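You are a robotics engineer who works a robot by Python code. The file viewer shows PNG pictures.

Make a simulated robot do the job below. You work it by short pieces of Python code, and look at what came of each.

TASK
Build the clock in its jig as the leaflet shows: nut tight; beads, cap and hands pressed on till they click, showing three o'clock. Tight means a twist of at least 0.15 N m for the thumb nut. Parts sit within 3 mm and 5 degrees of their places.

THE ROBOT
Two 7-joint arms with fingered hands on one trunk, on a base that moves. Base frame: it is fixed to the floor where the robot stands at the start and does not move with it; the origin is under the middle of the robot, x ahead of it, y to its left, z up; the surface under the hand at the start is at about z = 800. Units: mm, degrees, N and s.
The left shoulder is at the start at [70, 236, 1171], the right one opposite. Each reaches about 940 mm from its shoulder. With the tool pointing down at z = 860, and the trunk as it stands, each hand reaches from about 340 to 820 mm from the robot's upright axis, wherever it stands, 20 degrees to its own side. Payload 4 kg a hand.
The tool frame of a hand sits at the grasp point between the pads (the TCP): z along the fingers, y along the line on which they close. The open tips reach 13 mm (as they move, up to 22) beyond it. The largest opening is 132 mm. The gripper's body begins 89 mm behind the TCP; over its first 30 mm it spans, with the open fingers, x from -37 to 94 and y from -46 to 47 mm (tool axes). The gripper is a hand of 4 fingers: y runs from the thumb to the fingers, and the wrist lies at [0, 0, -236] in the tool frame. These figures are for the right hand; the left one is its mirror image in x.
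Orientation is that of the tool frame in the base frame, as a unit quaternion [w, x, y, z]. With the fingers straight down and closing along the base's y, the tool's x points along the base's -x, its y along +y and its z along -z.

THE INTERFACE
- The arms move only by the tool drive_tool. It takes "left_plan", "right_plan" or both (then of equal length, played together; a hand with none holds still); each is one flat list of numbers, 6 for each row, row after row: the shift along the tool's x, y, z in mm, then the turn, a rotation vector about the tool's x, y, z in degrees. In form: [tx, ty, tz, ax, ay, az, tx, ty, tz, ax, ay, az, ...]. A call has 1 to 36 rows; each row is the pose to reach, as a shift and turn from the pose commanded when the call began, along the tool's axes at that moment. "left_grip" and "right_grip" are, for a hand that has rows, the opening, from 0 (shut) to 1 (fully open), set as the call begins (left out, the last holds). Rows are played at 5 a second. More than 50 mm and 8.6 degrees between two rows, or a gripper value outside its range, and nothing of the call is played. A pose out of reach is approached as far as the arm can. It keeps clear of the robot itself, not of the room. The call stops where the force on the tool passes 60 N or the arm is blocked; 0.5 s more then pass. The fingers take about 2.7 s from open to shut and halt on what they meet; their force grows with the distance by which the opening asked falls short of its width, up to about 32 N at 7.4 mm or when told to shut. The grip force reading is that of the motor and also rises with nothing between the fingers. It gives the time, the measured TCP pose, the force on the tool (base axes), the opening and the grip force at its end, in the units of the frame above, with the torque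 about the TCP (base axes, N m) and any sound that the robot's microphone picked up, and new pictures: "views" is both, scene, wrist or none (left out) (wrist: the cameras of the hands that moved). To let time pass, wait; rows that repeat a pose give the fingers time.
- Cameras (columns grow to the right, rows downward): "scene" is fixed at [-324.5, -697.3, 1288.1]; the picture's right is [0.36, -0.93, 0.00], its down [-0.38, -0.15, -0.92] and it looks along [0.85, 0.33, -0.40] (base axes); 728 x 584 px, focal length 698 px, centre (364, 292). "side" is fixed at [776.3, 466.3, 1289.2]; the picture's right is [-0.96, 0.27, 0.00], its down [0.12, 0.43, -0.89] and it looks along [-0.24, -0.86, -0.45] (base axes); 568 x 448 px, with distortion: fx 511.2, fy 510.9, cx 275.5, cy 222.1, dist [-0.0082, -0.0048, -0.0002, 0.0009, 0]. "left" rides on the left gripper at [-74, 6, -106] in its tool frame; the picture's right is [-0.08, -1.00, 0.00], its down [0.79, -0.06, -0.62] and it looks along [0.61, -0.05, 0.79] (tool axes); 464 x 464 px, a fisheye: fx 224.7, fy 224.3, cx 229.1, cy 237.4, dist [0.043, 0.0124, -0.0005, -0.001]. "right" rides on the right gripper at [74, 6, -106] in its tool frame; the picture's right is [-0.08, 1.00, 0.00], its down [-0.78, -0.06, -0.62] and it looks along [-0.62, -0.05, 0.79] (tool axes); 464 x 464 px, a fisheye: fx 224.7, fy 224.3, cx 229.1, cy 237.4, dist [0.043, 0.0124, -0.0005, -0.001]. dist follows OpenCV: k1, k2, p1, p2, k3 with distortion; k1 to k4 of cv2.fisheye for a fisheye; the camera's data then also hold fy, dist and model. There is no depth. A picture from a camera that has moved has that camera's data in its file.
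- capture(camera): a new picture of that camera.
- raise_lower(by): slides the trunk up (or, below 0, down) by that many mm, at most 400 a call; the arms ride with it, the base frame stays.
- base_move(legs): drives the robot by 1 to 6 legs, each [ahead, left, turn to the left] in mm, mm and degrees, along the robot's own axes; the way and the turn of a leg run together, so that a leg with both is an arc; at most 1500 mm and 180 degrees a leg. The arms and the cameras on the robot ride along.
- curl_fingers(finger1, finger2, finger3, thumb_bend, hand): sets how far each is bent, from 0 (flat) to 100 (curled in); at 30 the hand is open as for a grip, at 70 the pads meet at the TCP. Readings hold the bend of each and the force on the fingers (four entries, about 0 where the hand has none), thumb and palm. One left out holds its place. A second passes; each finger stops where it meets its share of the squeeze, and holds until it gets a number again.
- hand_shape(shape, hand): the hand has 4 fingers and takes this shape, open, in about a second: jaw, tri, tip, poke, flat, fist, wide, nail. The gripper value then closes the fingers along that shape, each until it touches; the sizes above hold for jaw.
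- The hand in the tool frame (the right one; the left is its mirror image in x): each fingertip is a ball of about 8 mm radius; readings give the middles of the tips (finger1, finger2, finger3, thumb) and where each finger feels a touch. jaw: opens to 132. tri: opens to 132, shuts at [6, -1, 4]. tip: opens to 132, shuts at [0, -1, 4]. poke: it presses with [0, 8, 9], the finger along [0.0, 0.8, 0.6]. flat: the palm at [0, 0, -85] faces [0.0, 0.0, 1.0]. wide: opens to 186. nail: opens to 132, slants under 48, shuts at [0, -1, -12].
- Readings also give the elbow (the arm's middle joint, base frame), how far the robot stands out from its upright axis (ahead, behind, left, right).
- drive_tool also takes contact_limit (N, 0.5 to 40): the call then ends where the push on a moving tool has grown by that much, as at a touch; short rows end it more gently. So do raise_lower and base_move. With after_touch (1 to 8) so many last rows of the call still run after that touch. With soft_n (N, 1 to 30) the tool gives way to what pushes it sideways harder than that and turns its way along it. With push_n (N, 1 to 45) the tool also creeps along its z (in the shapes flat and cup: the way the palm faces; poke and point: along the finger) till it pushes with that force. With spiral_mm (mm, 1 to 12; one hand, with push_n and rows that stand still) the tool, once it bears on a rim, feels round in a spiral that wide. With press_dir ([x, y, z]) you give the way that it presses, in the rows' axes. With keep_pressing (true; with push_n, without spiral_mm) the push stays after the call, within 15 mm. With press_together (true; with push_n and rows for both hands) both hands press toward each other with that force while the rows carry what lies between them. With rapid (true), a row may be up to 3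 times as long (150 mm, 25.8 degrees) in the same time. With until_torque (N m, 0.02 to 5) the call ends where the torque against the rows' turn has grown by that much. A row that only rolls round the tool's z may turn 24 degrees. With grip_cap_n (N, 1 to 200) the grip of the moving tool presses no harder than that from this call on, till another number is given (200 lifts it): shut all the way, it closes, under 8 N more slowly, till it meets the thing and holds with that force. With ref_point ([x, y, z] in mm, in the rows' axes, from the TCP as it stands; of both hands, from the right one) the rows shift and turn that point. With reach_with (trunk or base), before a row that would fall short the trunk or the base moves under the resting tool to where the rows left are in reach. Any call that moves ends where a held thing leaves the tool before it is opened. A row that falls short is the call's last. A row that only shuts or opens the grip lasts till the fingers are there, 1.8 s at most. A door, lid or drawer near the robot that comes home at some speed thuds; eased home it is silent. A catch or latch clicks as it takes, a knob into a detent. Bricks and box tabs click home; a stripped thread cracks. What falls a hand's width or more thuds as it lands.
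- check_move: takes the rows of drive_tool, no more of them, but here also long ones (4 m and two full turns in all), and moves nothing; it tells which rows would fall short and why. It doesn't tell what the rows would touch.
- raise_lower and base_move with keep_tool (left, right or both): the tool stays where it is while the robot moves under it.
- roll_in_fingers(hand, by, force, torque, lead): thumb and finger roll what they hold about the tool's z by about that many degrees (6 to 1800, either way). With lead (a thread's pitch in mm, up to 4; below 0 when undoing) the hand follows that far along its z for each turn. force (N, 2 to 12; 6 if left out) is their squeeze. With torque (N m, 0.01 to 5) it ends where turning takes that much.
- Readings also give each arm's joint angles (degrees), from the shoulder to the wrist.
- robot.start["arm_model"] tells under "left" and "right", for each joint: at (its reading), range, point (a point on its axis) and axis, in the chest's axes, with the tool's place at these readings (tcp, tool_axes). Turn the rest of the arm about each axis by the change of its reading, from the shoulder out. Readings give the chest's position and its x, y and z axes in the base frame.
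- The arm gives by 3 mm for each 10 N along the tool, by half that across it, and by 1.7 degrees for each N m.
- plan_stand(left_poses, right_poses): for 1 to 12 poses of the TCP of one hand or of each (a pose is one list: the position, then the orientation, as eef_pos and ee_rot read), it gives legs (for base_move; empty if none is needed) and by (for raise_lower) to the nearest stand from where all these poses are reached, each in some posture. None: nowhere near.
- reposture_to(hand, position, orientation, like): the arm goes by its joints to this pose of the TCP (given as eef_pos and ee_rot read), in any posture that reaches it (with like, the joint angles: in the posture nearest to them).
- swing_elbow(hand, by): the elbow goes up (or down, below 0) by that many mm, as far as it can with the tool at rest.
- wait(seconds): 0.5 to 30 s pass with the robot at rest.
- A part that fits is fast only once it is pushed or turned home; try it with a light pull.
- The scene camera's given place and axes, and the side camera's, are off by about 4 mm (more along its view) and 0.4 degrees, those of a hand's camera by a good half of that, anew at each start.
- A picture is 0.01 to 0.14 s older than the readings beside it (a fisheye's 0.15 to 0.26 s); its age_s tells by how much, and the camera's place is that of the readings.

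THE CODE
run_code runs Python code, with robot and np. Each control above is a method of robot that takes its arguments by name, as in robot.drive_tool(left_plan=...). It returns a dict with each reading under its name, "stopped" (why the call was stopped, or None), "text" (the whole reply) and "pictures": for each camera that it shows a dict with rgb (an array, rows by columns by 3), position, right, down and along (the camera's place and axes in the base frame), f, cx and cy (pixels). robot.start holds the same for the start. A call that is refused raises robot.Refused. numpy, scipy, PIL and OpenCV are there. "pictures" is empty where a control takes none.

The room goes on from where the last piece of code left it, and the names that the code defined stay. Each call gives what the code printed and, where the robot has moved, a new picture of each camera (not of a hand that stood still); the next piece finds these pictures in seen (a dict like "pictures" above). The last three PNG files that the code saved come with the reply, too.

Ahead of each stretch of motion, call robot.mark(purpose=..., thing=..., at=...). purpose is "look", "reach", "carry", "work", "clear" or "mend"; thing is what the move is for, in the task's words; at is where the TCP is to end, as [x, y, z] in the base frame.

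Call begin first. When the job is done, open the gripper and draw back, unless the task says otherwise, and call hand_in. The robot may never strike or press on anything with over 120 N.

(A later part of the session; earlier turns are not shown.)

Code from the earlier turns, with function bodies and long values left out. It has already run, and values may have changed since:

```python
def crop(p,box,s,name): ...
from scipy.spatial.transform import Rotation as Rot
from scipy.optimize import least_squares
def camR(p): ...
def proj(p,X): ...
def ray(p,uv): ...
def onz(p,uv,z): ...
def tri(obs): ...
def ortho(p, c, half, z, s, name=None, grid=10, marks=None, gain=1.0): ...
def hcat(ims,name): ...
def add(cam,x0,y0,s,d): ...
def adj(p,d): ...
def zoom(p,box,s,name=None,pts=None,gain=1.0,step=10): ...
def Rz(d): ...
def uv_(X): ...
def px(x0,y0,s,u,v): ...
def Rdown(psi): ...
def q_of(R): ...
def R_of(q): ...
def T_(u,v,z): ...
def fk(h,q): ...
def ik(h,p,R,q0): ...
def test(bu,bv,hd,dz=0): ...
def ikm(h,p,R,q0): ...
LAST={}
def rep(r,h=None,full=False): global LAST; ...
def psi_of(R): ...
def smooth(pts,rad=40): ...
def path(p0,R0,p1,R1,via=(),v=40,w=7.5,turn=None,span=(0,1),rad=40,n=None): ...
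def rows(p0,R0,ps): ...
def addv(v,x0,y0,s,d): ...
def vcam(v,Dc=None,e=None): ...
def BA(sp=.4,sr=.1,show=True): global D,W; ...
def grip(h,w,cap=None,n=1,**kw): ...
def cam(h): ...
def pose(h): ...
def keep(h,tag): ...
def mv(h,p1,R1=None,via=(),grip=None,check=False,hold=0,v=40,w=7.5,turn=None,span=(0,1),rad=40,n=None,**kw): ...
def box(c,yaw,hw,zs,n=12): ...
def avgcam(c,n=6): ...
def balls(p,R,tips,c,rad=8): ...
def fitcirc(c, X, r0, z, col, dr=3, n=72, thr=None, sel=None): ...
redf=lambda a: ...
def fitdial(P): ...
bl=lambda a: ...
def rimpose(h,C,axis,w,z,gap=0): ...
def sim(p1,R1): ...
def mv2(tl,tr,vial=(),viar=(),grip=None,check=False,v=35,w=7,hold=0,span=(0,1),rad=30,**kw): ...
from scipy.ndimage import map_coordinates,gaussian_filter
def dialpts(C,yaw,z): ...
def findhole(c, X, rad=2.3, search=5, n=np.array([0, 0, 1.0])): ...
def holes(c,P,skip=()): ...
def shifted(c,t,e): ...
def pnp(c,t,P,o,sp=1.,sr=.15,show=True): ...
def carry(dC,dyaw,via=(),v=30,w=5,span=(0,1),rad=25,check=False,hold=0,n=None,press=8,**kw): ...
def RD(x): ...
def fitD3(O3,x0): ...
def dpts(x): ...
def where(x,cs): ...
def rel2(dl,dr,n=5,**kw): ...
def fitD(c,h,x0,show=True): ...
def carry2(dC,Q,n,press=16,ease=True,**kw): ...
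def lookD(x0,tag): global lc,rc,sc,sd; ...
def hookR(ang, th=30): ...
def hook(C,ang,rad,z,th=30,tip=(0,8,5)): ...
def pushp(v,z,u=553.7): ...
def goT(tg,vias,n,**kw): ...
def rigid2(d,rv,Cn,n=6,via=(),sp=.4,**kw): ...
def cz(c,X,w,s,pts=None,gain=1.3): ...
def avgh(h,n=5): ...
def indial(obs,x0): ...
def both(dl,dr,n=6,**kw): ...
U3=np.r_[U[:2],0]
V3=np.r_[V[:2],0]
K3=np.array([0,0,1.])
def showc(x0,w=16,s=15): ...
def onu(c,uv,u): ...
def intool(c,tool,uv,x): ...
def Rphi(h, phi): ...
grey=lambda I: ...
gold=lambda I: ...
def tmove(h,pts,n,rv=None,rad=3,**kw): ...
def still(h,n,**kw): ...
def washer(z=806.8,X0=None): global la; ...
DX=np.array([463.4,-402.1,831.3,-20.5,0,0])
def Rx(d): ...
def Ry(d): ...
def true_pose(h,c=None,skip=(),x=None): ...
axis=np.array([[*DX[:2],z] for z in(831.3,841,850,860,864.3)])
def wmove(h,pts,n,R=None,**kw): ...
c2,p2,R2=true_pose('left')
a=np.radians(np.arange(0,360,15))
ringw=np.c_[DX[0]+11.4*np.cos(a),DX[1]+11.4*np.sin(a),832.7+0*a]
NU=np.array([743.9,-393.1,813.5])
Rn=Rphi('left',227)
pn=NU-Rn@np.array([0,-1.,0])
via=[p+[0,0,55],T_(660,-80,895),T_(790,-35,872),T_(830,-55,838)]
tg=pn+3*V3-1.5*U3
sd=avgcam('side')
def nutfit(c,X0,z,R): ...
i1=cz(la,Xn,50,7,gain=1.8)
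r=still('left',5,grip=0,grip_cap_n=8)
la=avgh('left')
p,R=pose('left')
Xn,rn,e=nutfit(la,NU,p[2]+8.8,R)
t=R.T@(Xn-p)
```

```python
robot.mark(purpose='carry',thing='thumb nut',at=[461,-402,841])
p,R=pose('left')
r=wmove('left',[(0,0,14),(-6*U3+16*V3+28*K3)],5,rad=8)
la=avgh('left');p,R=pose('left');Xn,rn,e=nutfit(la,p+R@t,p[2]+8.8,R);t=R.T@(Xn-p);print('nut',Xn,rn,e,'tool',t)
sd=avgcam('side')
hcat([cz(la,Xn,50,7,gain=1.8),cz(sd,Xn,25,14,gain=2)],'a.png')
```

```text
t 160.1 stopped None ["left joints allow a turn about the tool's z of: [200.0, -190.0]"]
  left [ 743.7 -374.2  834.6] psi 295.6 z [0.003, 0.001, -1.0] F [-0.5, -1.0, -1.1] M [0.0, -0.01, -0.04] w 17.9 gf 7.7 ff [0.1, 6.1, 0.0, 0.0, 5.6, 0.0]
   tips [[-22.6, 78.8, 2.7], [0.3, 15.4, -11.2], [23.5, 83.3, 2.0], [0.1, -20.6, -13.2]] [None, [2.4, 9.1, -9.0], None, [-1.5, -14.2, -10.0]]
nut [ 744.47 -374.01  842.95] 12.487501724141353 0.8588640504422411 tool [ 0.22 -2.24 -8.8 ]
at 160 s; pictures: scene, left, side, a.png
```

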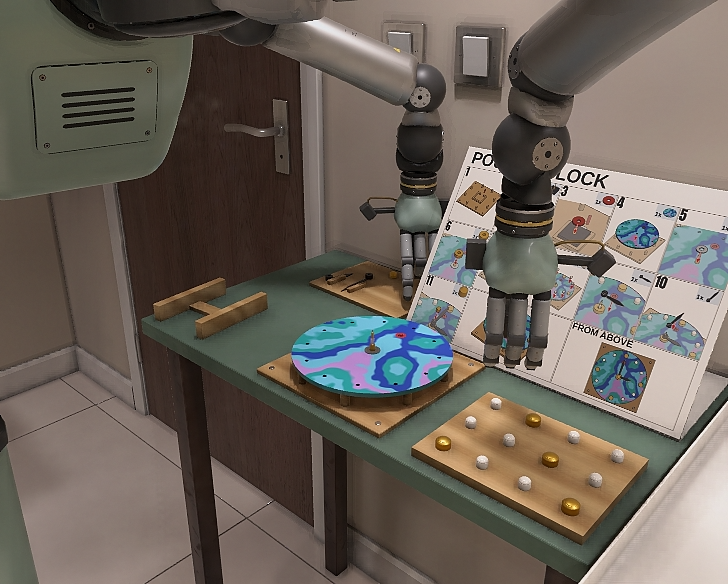

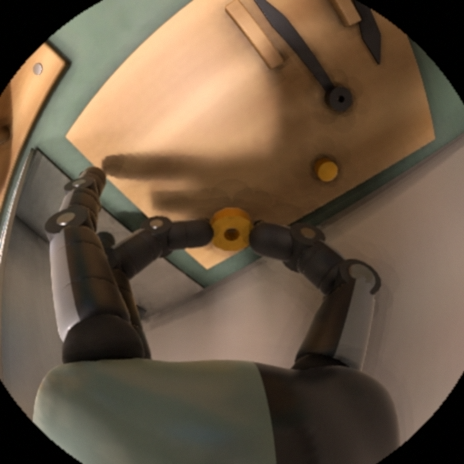

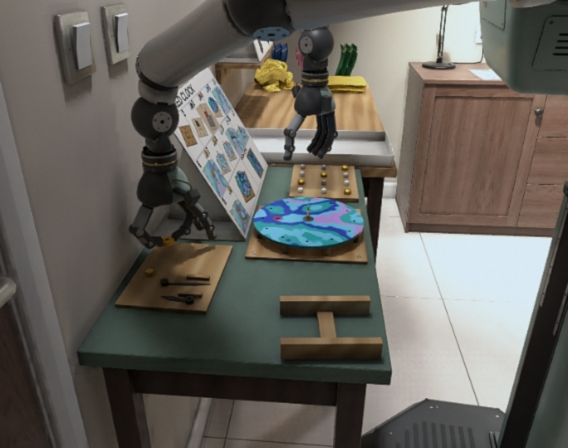

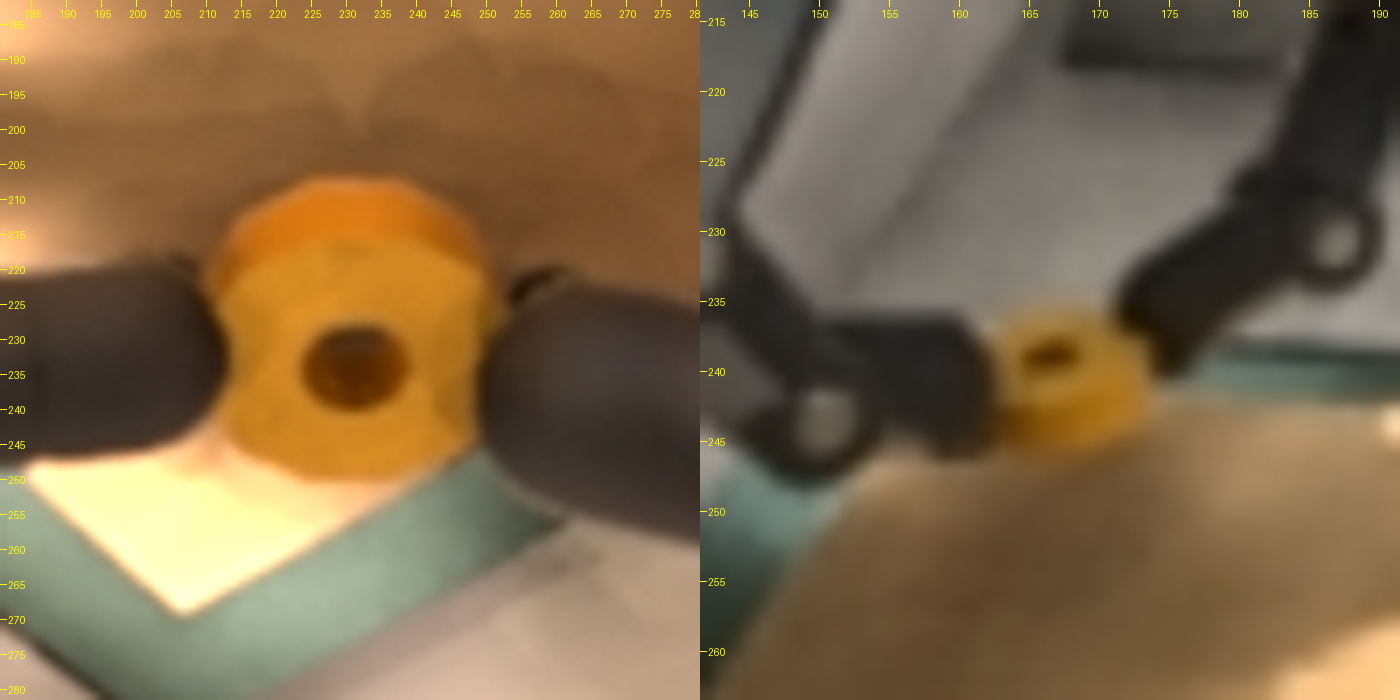

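```python
def tocam(c,p,R):
    q=dict(c);q['position']=R.T@(c['position']-p)
    for k in('right','down','along'):q[k]=R.T@np.array(c[k])
    return q
def edgefit(c,x0,specs,it=4,dr=2.0,show=None,prior=None,fix=()):
    # x: centre(3), tilt about x,y (deg); specs: (radius, zoffset, score, sel)
    x=np.array(x0,float)
    def RR(x):return Rot.from_rotvec(np.radians([x[3],x[4],0])).as_matrix()
    for k in range(it):
        obs=[]
        for si,(r0,dz,col,sel) in enumerate(specs):
            S=col(c['rgb'].astype(float))
            for a in np.radians(np.arange(0,360,5)):
                d=np.array([np.cos(a),np.sin(a),0])
                if not sel(d):continue
                rr=np.linspace(r0-dr,r0+dr,61);q=proj(c,x[:3]+(rr[:,None]*d+[0,0,dz])@RR(x).T)
                s=map_coordinates(S,[q[:,1],q[:,0]],order=3,mode='nearest');g=np.convolve(np.abs(np.gradient(s)),np.ones(5)/5,'same');i=g[3:-3].argmax()+3
                obs.append((si,q[i],ray(c,q[i])))
        def f(x):
            Q=RR(x);o=Q.T@(c['position']-x[:3]);e=[]
            for si,uv,d in obs:
                d=Q.T@d;P=o+d*(specs[si][1]-o[2])/d[2];e.append(np.hypot(*P[:2])-specs[si][0])
            return np.r_[np.array(e)/.15,(x-x0)/np.array(prior or [5,5,1,20,20])]
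        s=least_squares(f,x,loss='cauchy');x=s.x;dr=max(1.,dr*.7)
    if show:
        pts=np.concatenate([x[:3]+(np.c_[r0*np.cos(a),r0*np.sin(a),dz+0*a])@RR(x).T for r0,dz,_,_ in specs for a in[np.radians(np.arange(0,360,10))]])
        im=cz(c,x[:3],show,int(360/show),pts=pts,gain=1.5)
    else:im=None
    return x,np.median(np.abs(s.fun[:-5]))*.15,im
ct=tocam(la,p,R)
G=lambda I:I[...,1];B=lambda I:I[...,2];GR=lambda I:I[...,1]/(I[...,0]+5);BR=lambda I:I[...,2]/(I[...,0]+5)
specs=[(12.3,0,GR,lambda d:d[0]<-.6),(12.3,0,BR,lambda d:d[0]>.6),(4.1,0,G,lambda d:True),(12.3,8,BR,lambda d:d[0]<-.6)]
x,e,im=edgefit(ct,np.array([.8,-2.3,-8.8,0,0]),specs,show=28);print(x,e)
Q=R@Rot.from_rotvec(np.radians([x[3],x[4],0])).as_matrix();a=np.radians(np.arange(0,360,15))
pts=np.concatenate([p+R@x[:3]+np.c_[r0*np.cos(a),r0*np.sin(a),dz+0*a]@Q.T for r0,dz in((12.3,0),(12.3,8),(4,0))])
hcat([im,cz(sd,p+R@x[:3],14,25,pts=pts,gain=2)],'a.png')
```

```text
[ 3.53 -2.77 -5.99 -2.8   4.25] 0.1414442232435178
at 160 s; pictures: a.png
```

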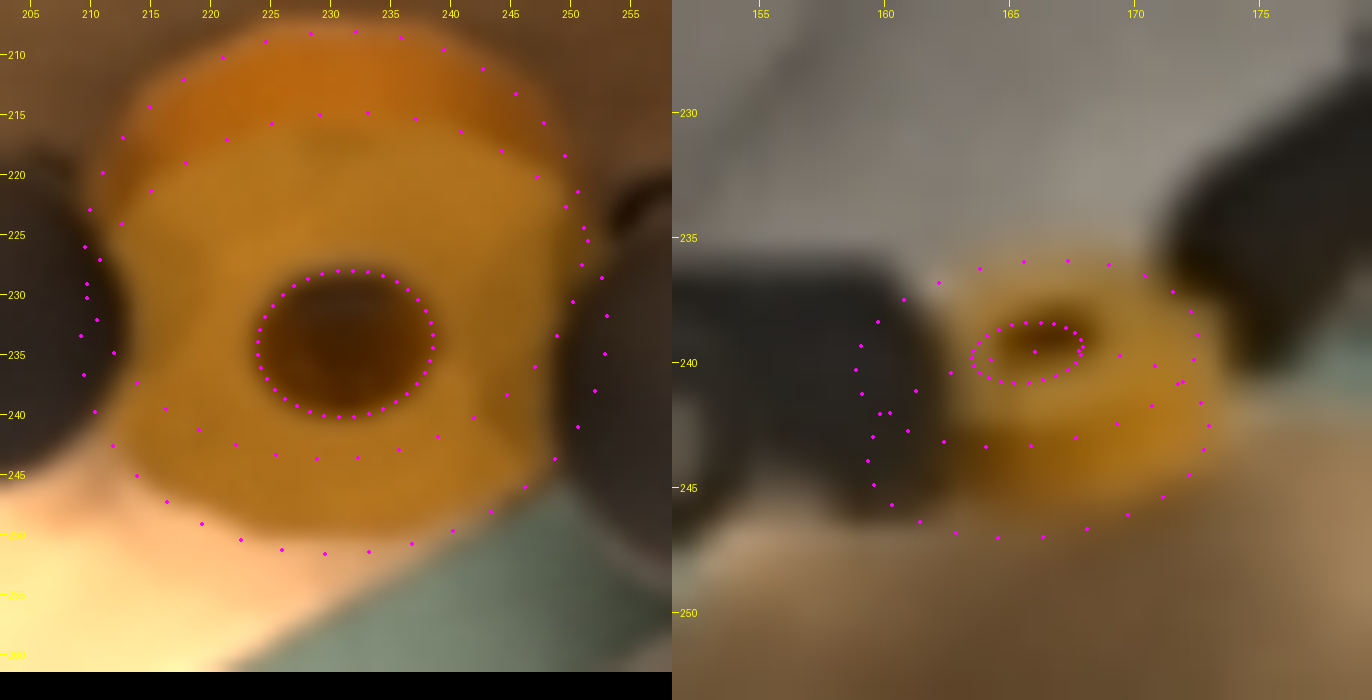

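```python
hn=np.array([0.5,-2.4,-0.8])
R1=Rphi('left',220);tgt=np.r_[DX[:2],871.]-R1@hn
mv('left',tgt,R1,via=[T_(810,-45,865),T_(660,-90,897),T_(585,-195,892)],v=32,rad=30)
c2,p2,R2=true_pose('left');print(p2,LAST['left_fingertips'],p2+R2@hn)
ct=tocam(c2,p2,R2)
a=np.radians(np.arange(0,360,15));ring=lambda r,z,c=(0,0):np.c_[c[0]+r*np.cos(a),c[1]+r*np.sin(a),z+0*a]
sd=avgcam('side');sc=avgcam('scene')
hcat([cz(ct,[0,-2,-4],32,11,pts=np.r_[ring(12.3,-8.8,(.9,-2.4)),ring(4,-8.8,(.9,-2.4)),(axis-p2)@R2],gain=2),cz(sd,[*DX[:2],868],18,20,pts=axis,gain=1.8)],'a.png')
cz(sc,[*DX[:2],868],25,16,pts=axis,gain=1.8).save('b.png')
```

```text
t 163.7 stopped None ["left joints allow a turn about the tool's z of: [230.0, -120.0]"]
  left [ 460.1 -402.2  868.1] psi 289.0 z [0.002, -0.001, -1.0] F [0.6, 0.3, -0.4] M [-0.01, -0.03, 0.02] w 16.1 gf 7.8 ff [0.0, 6.4, 0.0, 0.0, 7.1, 0.0]
   pose [ 460.83 -402.06  868.27] err [-0.14  0.34 -1.93] rot err [ 0.04 -0.03  0.15] rows 13 q [86.3, -1.5, -110.5, 95.4, -70.0, -5.8, 52.8]
  pnp [-1.13 -0.81  0.7  -0.01  0.05  0.06] {'h1': 0.1, 'h2': 0.2, 'h3': 0.2, 'h4': 0.4, 'h6': 0.2, 'h7': 0.1, 'h8': 0.3, 'h9': 0.1, 'h10': 0.2, 'h11': 0.1}
[ 459.7  -402.87  868.97] [[-23.9, 77.8, 4.0], [0.3, 15.4, -11.2], [23.3, 77.7, 4.3], [-0.4, -19.6, -11.9]] [ 462.13 -402.56  869.77]
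at 164 s; pictures: scene, left, side, a.png, b.png
```

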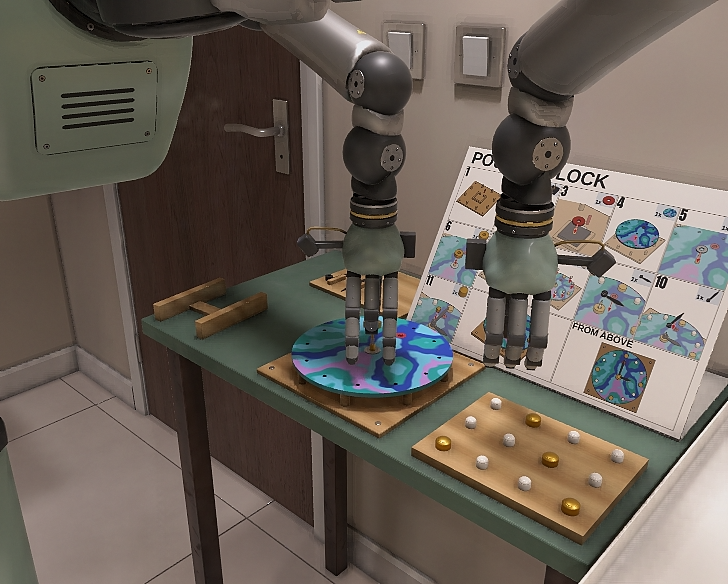

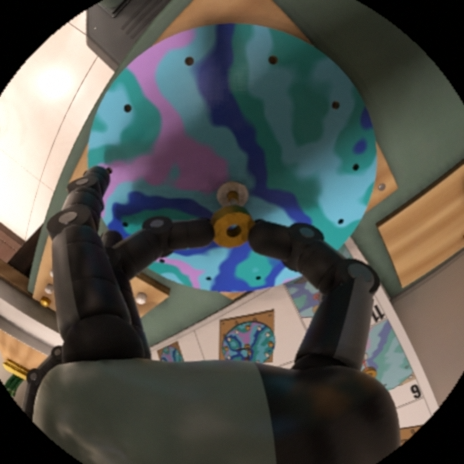

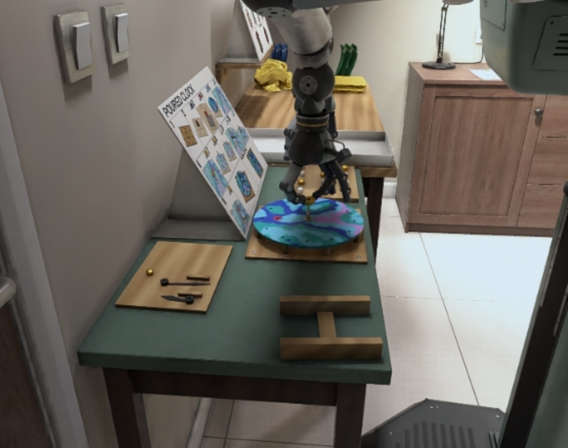

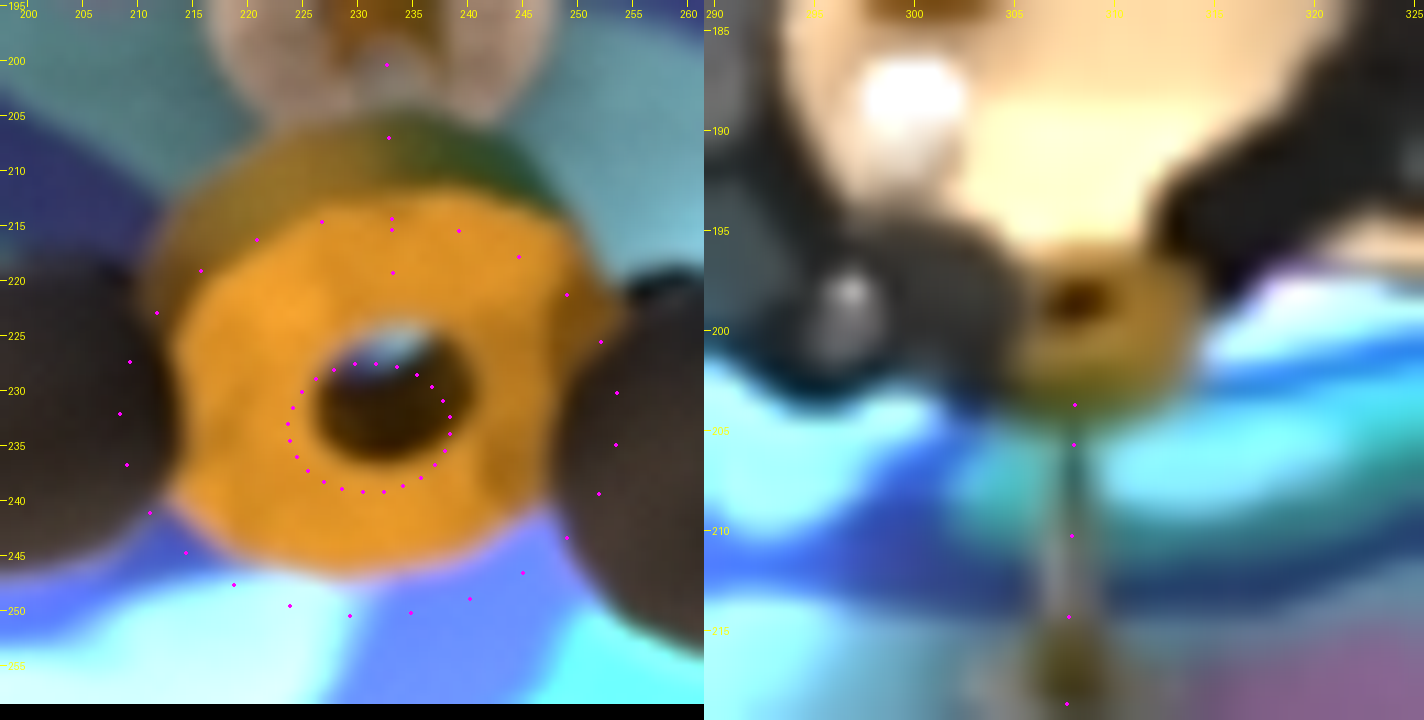

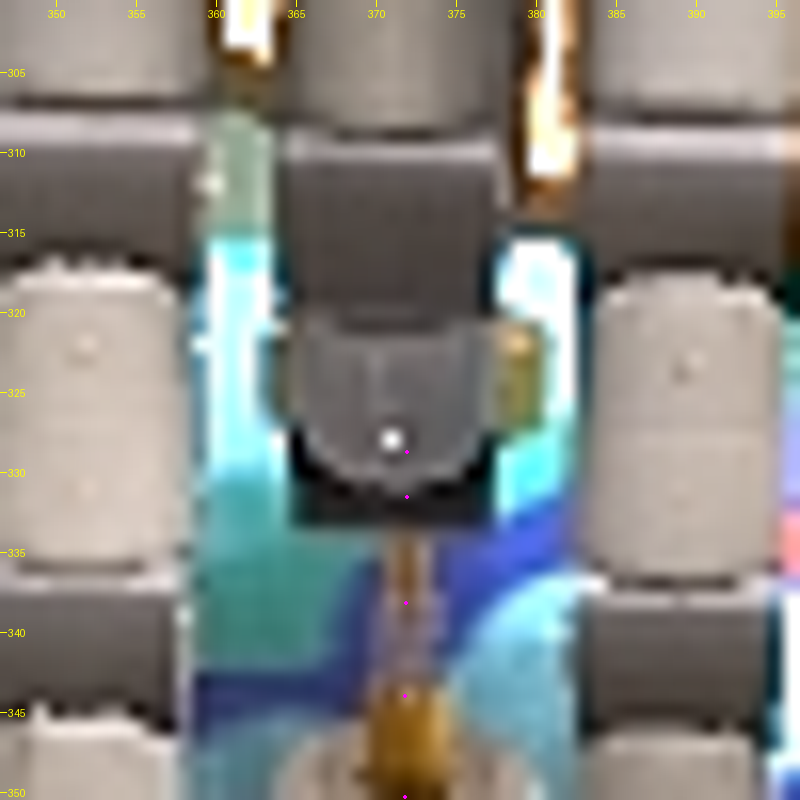

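```python
print(LAST.get('left_touch'))
def ptsfit(c,obs,x0,prior):
    def RR(x):return Rot.from_rotvec(np.radians([x[3],x[4],0])).as_matrix()
    def f(x):
        Q=RR(x);o=Q.T@(c['position']-x[:3]);e=[]
        for (r0,dz),uvs in obs:
            for uv in uvs:
                d=Q.T@ray(c,uv);P=o+d*(dz-o[2])/d[2];e.append(np.hypot(*P[:2])-r0)
        return np.r_[np.array(e)/.2,(x-x0)/np.array(prior)]
    s=least_squares(f,x0,loss='soft_l1');return s.x,s.fun[:-5]*.2
S_=lambda L:[(200+(x+.0)/11-.5+(-0.0),195+y/11-.5) for x,y in L]
q=proj(ct,[0,-2,-4])[0];bx,by=int(round(q[0]-32)),int(round(q[1]-32));print(bx,by)
S_=lambda L:[(bx+x/11-.5,by+y/11-.5) for x,y in L]
top=S_([(190,305),(235,255),(290,218),(340,198),(400,192),(460,186),(520,202),(565,228),(190,520),(240,555),(300,572),(360,578),(430,568),(490,545),(535,510)])
hole=S_([(314,405),(325,360),(365,330),(410,320),(455,332),(476,375),(465,415),(425,452),(380,463),(335,445)])
bot=S_([(150,240),(190,185),(250,145),(320,115),(400,104),(470,118),(530,150)])
for zz,pz in((-7,1),(-8.8,1),(-5,1)):
    x,e=ptsfit(ct,[((12.2,0),top),((4.05,0),hole),((12.2,8),bot)],np.array([0,-3,zz,0,0.]),[5,5,pz,30,30]);print(x,np.abs(e).mean())
x,e=ptsfit(ct,[((12.2,0),top),((4.05,0),hole),((12.2,8),bot)],np.array([0,-3,-7,0,0.]),[5,5,.5,30,30]);print(x,e)
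Qt=Rot.from_rotvec(np.radians([x[3],x[4],0])).as_matrix()
pt=np.concatenate([x[:3]+ring(r0,dz)@Qt.T for r0,dz in((12.2,0),(12.2,8),(4,0),(4,8))])
hcat([cz(ct,[0,-2,-4],32,11,pts=pt,gain=2),cz(sd,[*DX[:2],868],18,20,pts=p2+pt@R2.T,gain=1.8)],'a.png')
cz(sc,[*DX[:2],868],25,16,pts=p2+pt@R2.T,gain=1.8).save('b.png')
```

```text
[None, [-0.5, 8.9, -4.5], None, [-1.6, -14.0, -3.7]]
198 195
[  0.61  -3.61  -6.07 -12.09   0.45] 0.15348366027847807
[  0.56  -3.61  -6.15 -12.09   0.38] 0.1536564401441196
[  0.88  -3.64  -5.66 -12.12   0.79] 0.15270593174548774
[  0.42  -3.6   -6.36 -12.08   0.21] [-0.02  0.04  0.08  0.06 -0.29  0.06 -0.   -0.04  0.16  0.04 -0.19 -0.11 -0.05 -0.01 -0.36  0.02  0.32  0.34  0.42  0.48  0.21  0.16  0.3   0.34  0.05 -0.01
 -0.01 -0.31 -0.25 -0.12 -0.13  0.02]
at 164 s; pictures: a.png, b.png
```

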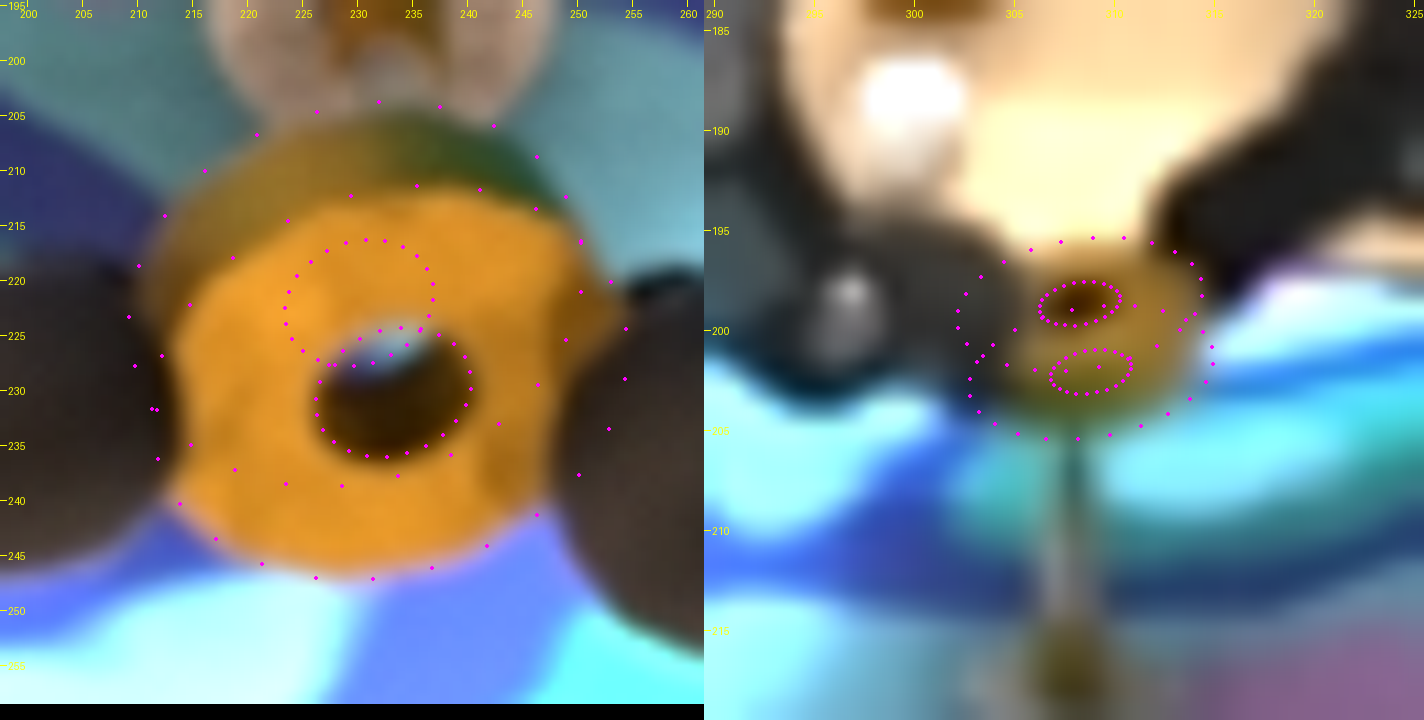

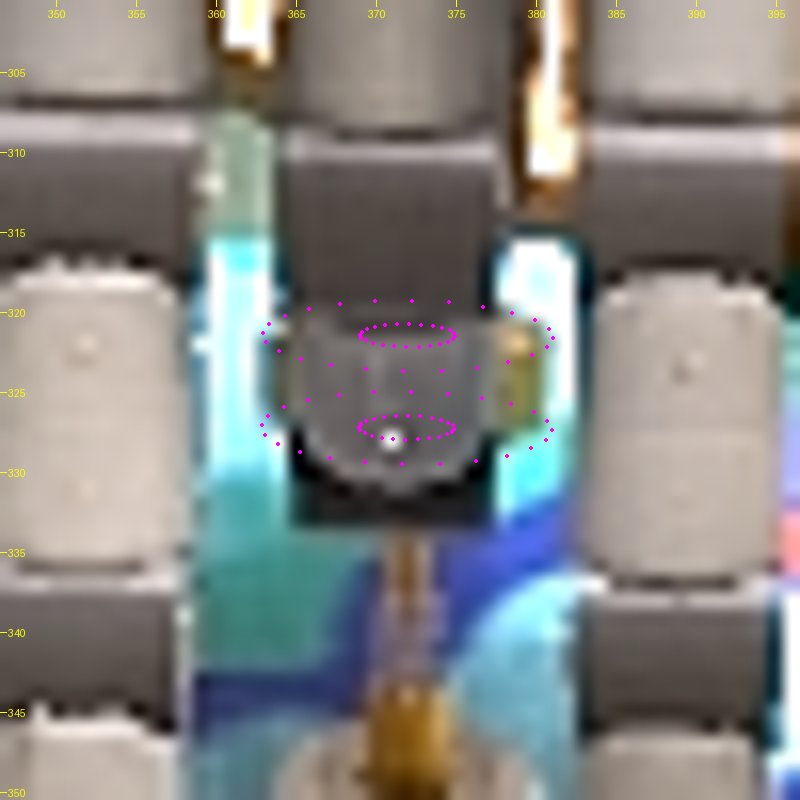

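```python
m=p2+R2@np.array([0.4,-2.7,-2.5]);d=np.r_[DX[:2]-m[:2],0];print(m,d)
r=wmove('left',[d+[0,0,-1.5],d+[0,0,-26]],9,R=R2,rad=1,contact_limit=2)
def nutlook(z=846):
    global c2,p2,R2,ct,sd,sc
    c2,p2,R2=true_pose('left');print('true',p2,'axis in tool',R2.T@(np.r_[DX[:2],z]-p2));ct=tocam(c2,p2,R2)
    sd=avgcam('side');sc=avgcam('scene')
    hcat([cz(c2,[*DX[:2],z],32,11,pts=axis,gain=2.2),cz(sd,[*DX[:2],z],18,20,pts=axis,gain=1.8)],'a.png')
nutlook()
```

```text
[ 462.38 -402.37  871.47] [1.02 0.27 0.  ]
t 166.0 stopped None ["left joints allow a turn about the tool's z of: [210.0, -130.0]"]
  left [ 461.8 -403.2  844.4] psi 289.1 z [0.002, -0.001, -1.0] F [-0.7, -0.5, 0.7] M [-0.04, 0.07, 0.05] w 15.7 gf 7.9 ff [0.7, 6.0, 0.3, 0.1, 6.9, 0.0]
   tips [[-23.2, 77.4, 4.2], [0.3, 15.4, -11.2], [23.3, 77.7, 4.3], [-0.4, -19.6, -11.9]] [[-22.8, 78.0, 11.4], [0.2, 9.9, -5.6], [22.7, 77.2, 10.4], [-0.9, -14.2, -4.2]]
  pnp [ 0.3   0.77  0.05 -0.01 -0.05 -0.09] {'h1': 0.1, 'h2': 0.2, 'h3': 0.2, 'h6': 0.1, 'h7': 0.2, 'h8': 0.2, 'h9': 0.1, 'h10': 0.2, 'h11': 0.2}
true [ 461.75 -403.65  843.57] axis in tool [-0.93 -2.06 -2.43]
at 166 s; pictures: scene, left, side, a.png
```

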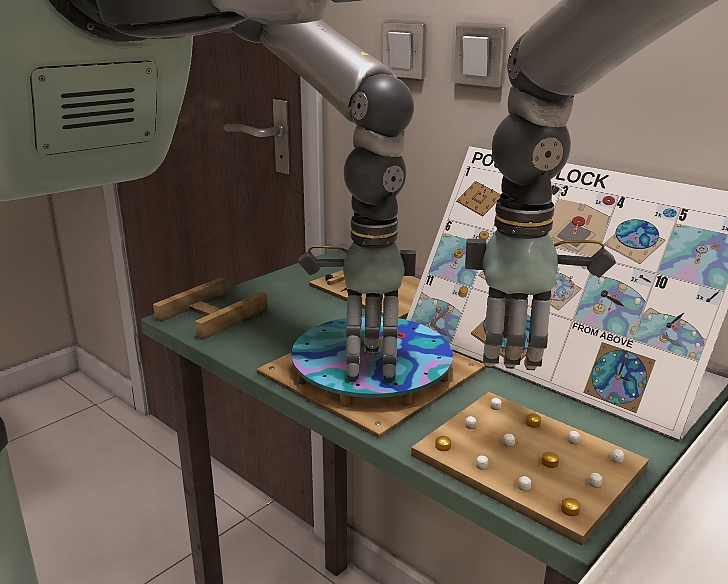

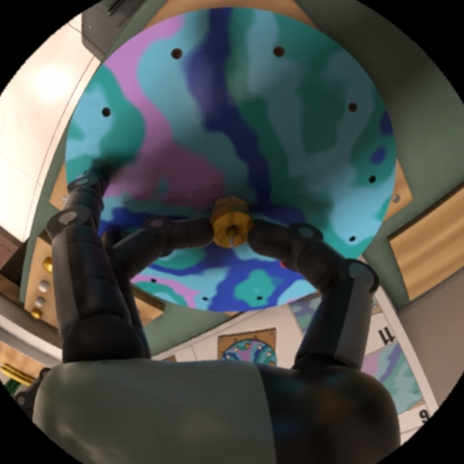

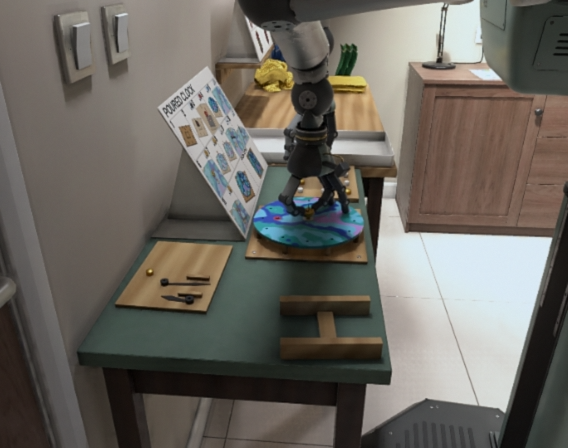

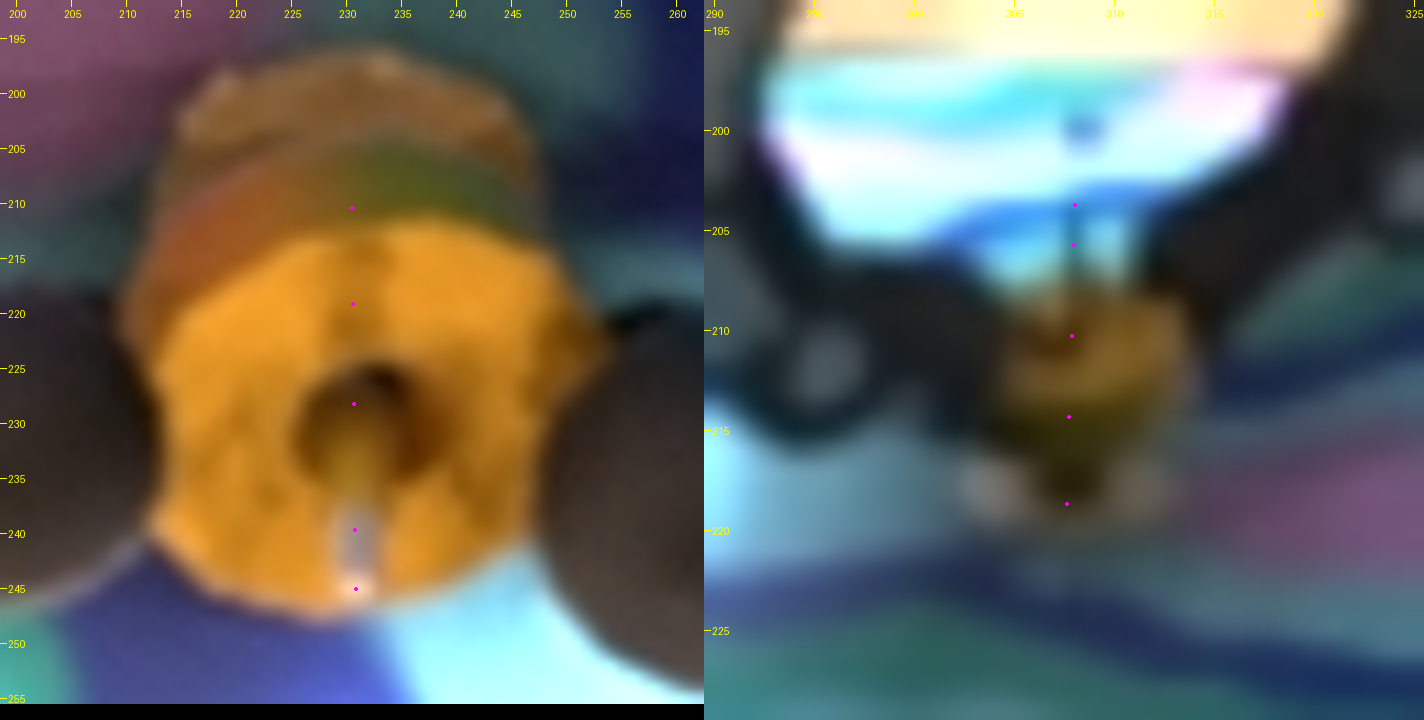

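```python
r=tmove('left',[(-1.0,0,0.3)],3,grip=31)
nutlook()
ct=tocam(c2,p2,R2)
for zt in (849.5,):
    pts=np.r_[ring(12.2,zt,DX[:2]),ring(12.2,zt-8,DX[:2]),axis]
    hcat([cz(c2,[*DX[:2],846],32,11,pts=pts,gain=2.2),cz(sd,[*DX[:2],846],18,20,pts=pts,gain=1.8)],'a.png')
cz(sc,[*DX[:2],846],25,16,pts=pts,gain=1.8).save('b.png')
```

```text
t 167.8 stopped None ["left joints allow a turn about the tool's z of: [210.0, -130.0]"]
  left [ 460.1 -402.3  842. ] psi 289.0 z [0.002, -0.001, -1.0] F [-0.2, 0.4, -0.3] M [0.0, 0.02, -0.01] w 30.5 gf 0.1 ff [0.0, 0.0, 0.0, 0.0, 0.0, 0.0]
   tips [[-22.7, 102.1, -12.4], [0.3, 23.5, -11.4], [22.8, 102.1, -12.1], [-0.2, -25.6, -12.4]] None
  pnp [-1.07  0.43  0.57 -0.01  0.06  0.01] {'h1': 0.1, 'h2': 0.2, 'h3': 0.2, 'h5': 0.4, 'h6': 0.2, 'h7': 0.1, 'h8': 0.2, 'h9': 0.1, 'h10': 0.2, 'h11': 0.2}
true [ 461.34 -403.03  842.97] axis in tool [-0.21 -2.25 -3.03]
at 168 s; pictures: scene, left, side, a.png, b.png
```

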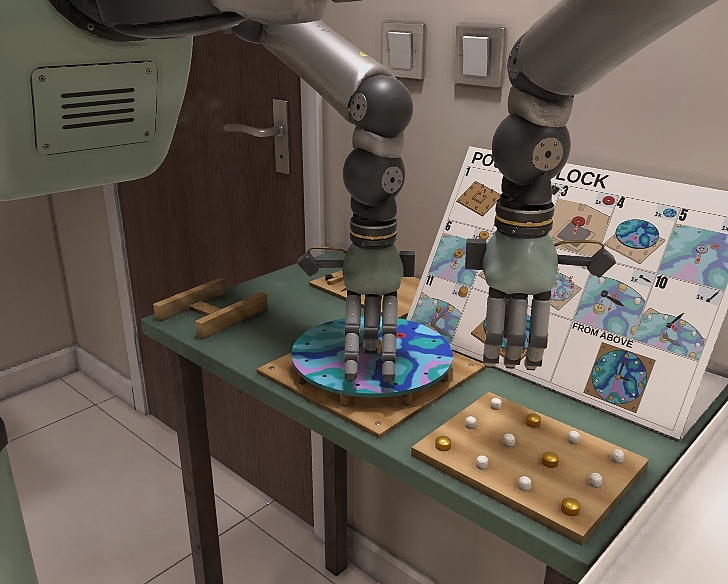

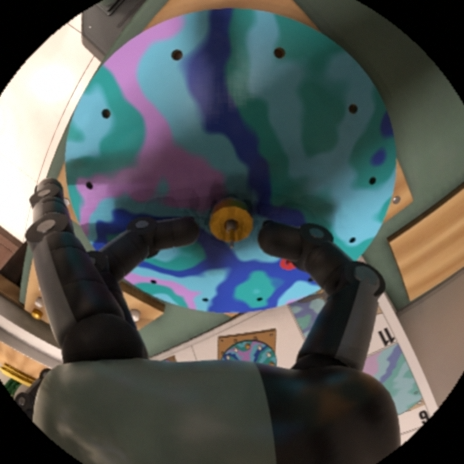

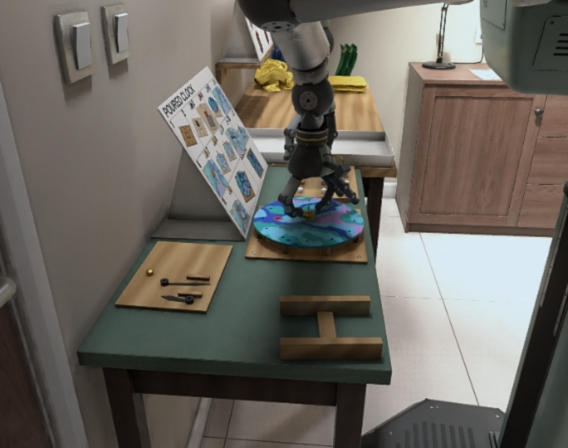

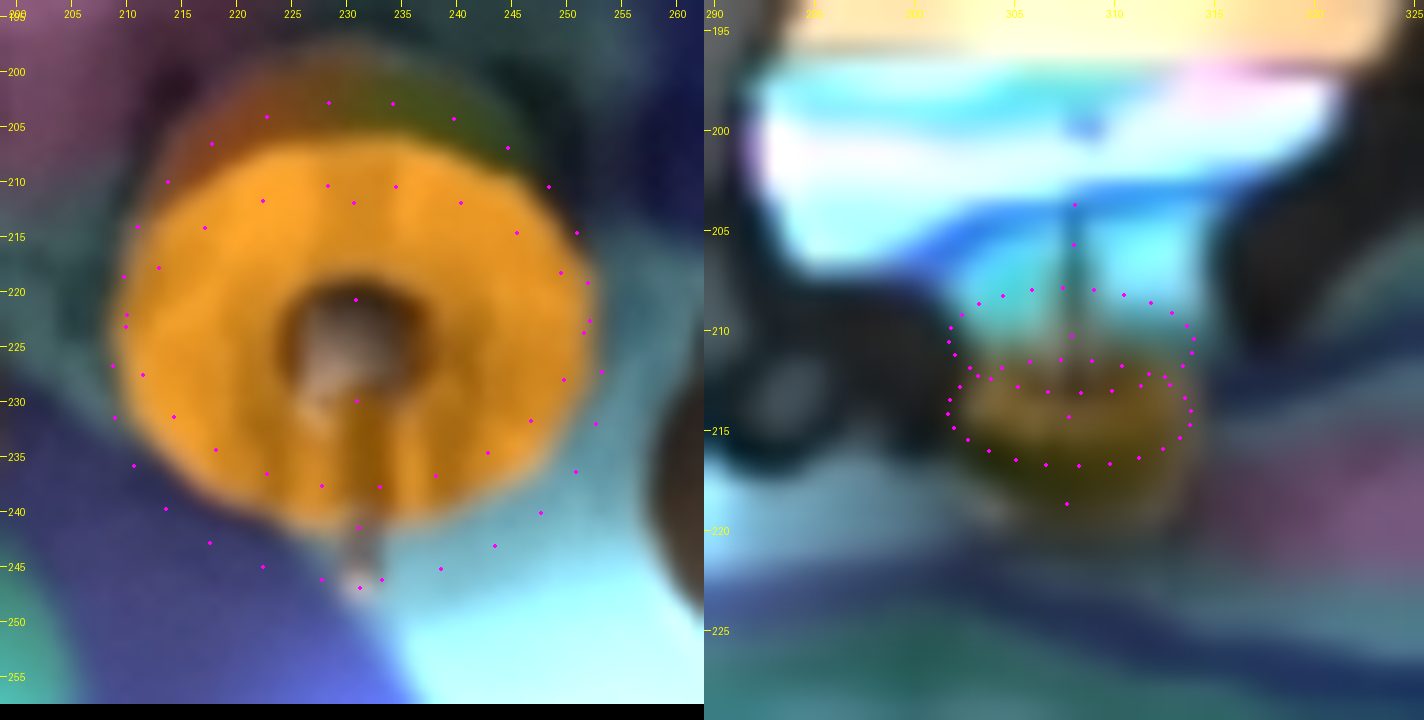

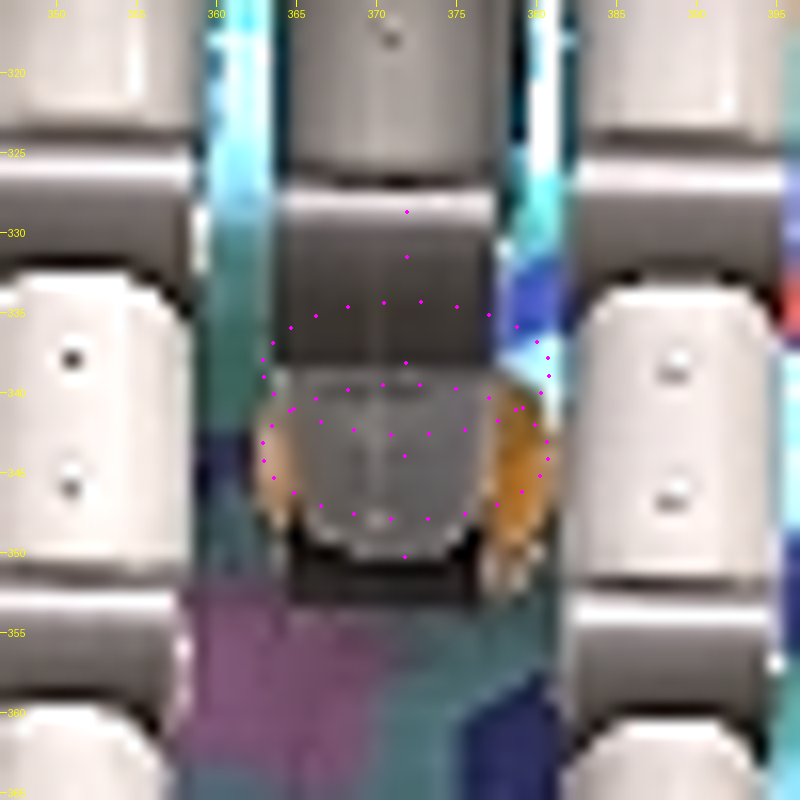

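```python
robot.mark(purpose='reach',thing='thumb nut',at=[461.6,-402.3,847.5])
r=tmove('left',[(-0.3,-0.8,-14.5)],3)
r=rep(robot.hand_shape(shape='tip',hand='left'),'left');print(r['left_fingertips'])
r=still('left',1,grip=32)
r=tmove('left',[(0,0,7)],4,contact_limit=1.5)
nutlook(843)
```

```text
t 168.9 stopped None ["left joints allow a turn about the tool's z of: [220.0, -120.0]"]
  left [ 462.  -401.7  857.6] psi 289.1 z [0.002, -0.001, -1.0] F [-0.2, -0.1, -0.3] M [0.0, 0.02, 0.0] w 30.5 gf 0.0 ff [0.1, 0.0, 0.0, 0.0, 0.0, 0.0]
   tips [[-23.1, 102.6, -11.9], [0.3, 23.5, -11.4], [22.8, 102.9, -12.6], [-0.2, -25.6, -12.4]] None
t 169.8 stopped None []
  left [ 462.  -402.1  857.9] psi 289.0 z [0.002, -0.001, -1.0] F [-0.1, -0.5, -0.1] M [-0.01, 0.01, 0.01] w 130.7 gf 0.0 ff [0.1, 0.1, 0.0, 0.0, 0.0, 0.1]
[[-23.1, 102.6, -11.9], [-0.7, 72.9, 4.6], [22.8, 102.9, -12.6], [0.8, -74.3, 4.0]]
t 172.7 stopped None ["left joints allow a turn about the tool's z of: [220.0, -120.0]"]
  left [ 462.  -402.1  857.9] psi 289.0 z [0.002, -0.001, -1.0] F [0.1, -0.9, -0.4] M [0.0, 0.03, 0.01] w 32.4 gf 0.0 ff [0.0, 0.0, 0.0, 0.0, 0.0, 0.1]
   tips [[-22.8, 99.1, -8.9], [0.1, 22.1, 5.8], [23.2, 100.9, -10.9], [0.4, -26.8, 1.8]] None
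t 173.9 stopped None ["left joints allow a turn about the tool's z of: [210.0, -120.0]"]
  left [ 461.3 -402.4  850.5] psi 289.0 z [0.002, -0.001, -1.0] F [0.8, -0.1, -0.9] M [0.01, -0.01, -0.04] w 32.9 gf 0.2 ff [0.1, 0.1, 0.1, 0.1, 0.0, 0.0]
   tips [[-22.8, 99.1, -8.9], [0.4, 23.8, 4.8], [23.1, 103.3, -11.9], [0.3, -25.9, 2.4]] None
  pnp [-1.04 -0.37  1.39  0.01  0.03 -0.08] {'h1': 0.1, 'h2': 0.1, 'h3': 0.3, 'h4': 0.7, 'h5': 0.2, 'h6': 0.2, 'h7': 0.2, 'h8': 0.2, 'h9': 0.0, 'h10': 0.2, 'h11': 0.2}
true [ 462.44 -402.38  850.51] axis in tool [ 0.04 -1.    7.51]
at 174 s; pictures: scene, left, side, a.png
```

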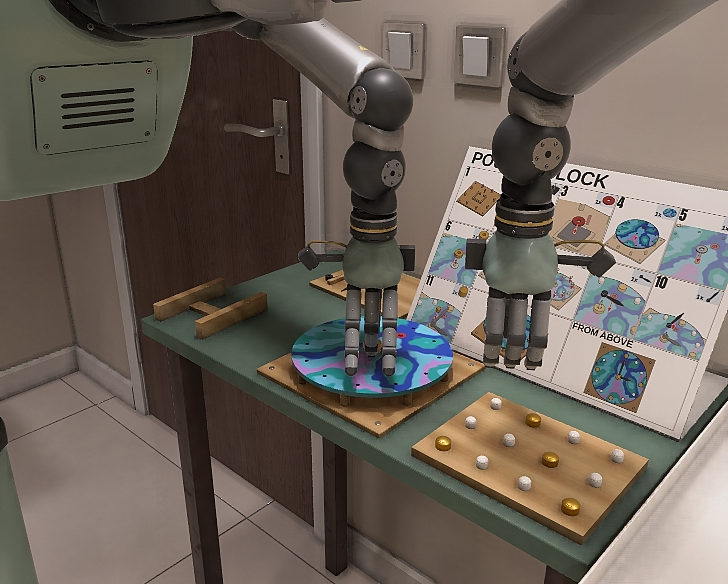

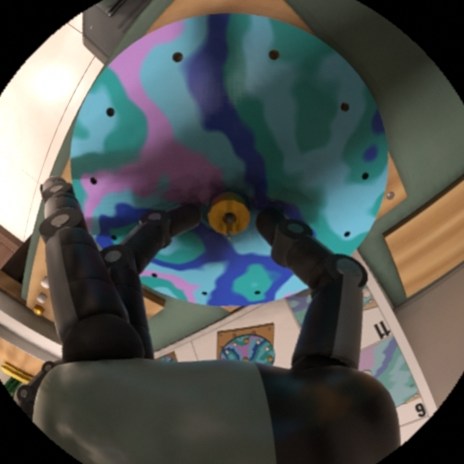

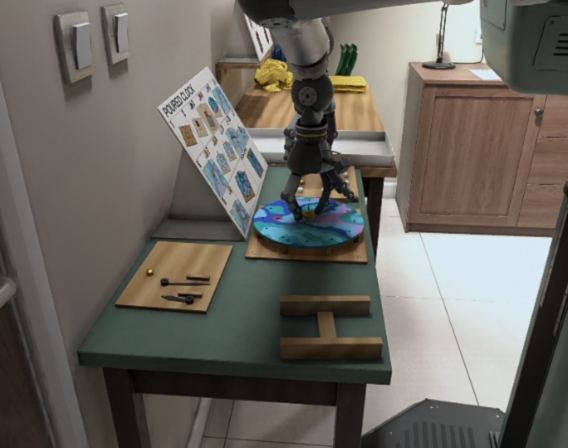

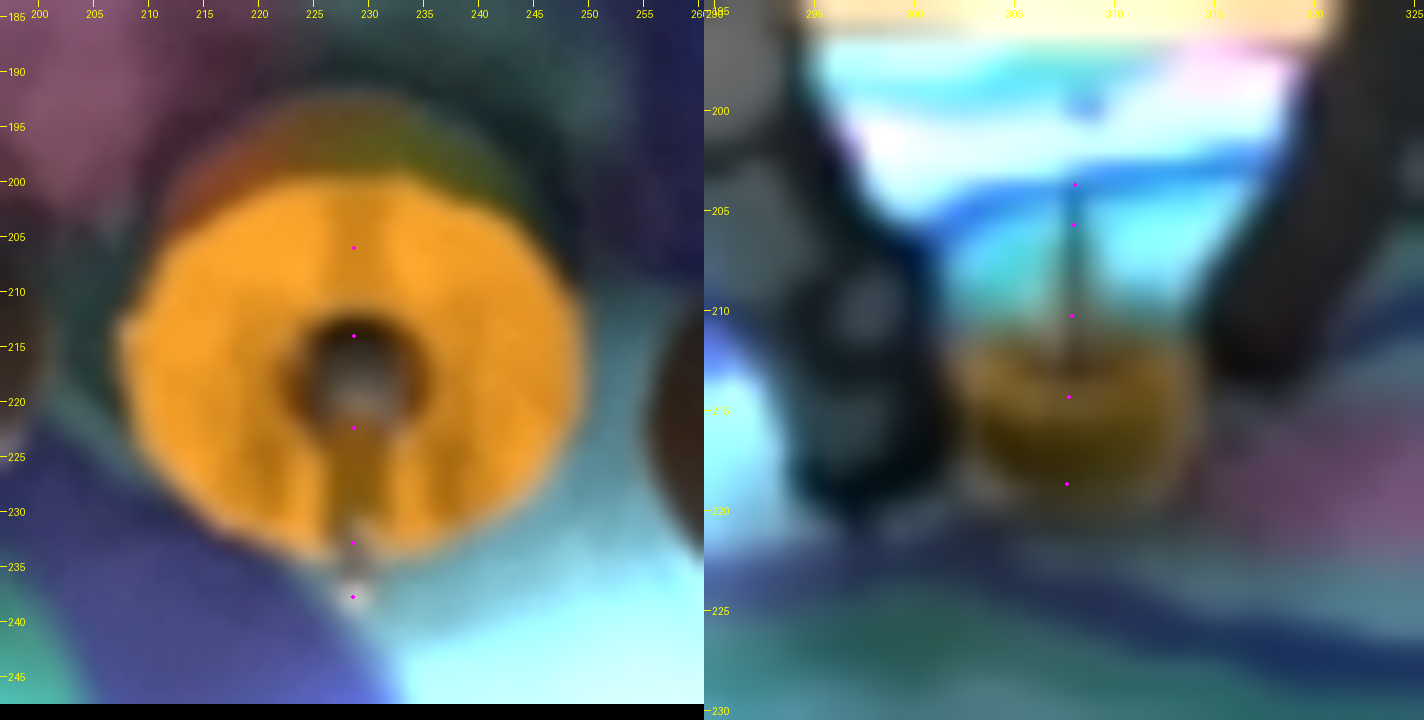

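```python
r=tmove('left',[(0,0,7)],7,contact_limit=1.2)
nutlook(843)
```

```text
t 175.4 stopped stopped in row 5 (left hand): the force on the tool changed by as much as was asked; the commanded pose now lies on the row's line, as far along as the tool got ["left joints allow a turn about the tool's z of: [220.0, -120.0]", "stopped in row 5 (left hand): the force on the tool changed by as much as was asked; the commanded pose now lies on the row's line, as far along as the tool got"]
  left [ 461.8 -402.3  847.3] psi 289.0 z [0.002, -0.001, -1.0] F [1.1, 0.8, -0.1] M [0.04, 0.0, -0.03] w 33.5 gf 0.1 ff [0.0, 0.1, 0.1, 0.1, 0.0, 0.1]
   tips [[-22.8, 99.1, -8.9], [0.4, 23.8, 4.8], [23.1, 103.3, -11.9], [0.3, -25.9, 2.4]] None
  pnp [-0.5   1.4  -0.54  0.03  0.09  0.03] {'h1': 0.0, 'h2': 0.2, 'h3': 0.2, 'h4': 0.5, 'h5': 0.2, 'h6': 0.2, 'h7': 0.2, 'h8': 0.2, 'h9': 0.0, 'h10': 0.3, 'h11': 0.2}
true [ 462.46 -402.23  846.74] axis in tool [ 0.19 -0.93  3.74]
at 175 s; pictures: scene, left, side, a.png
```

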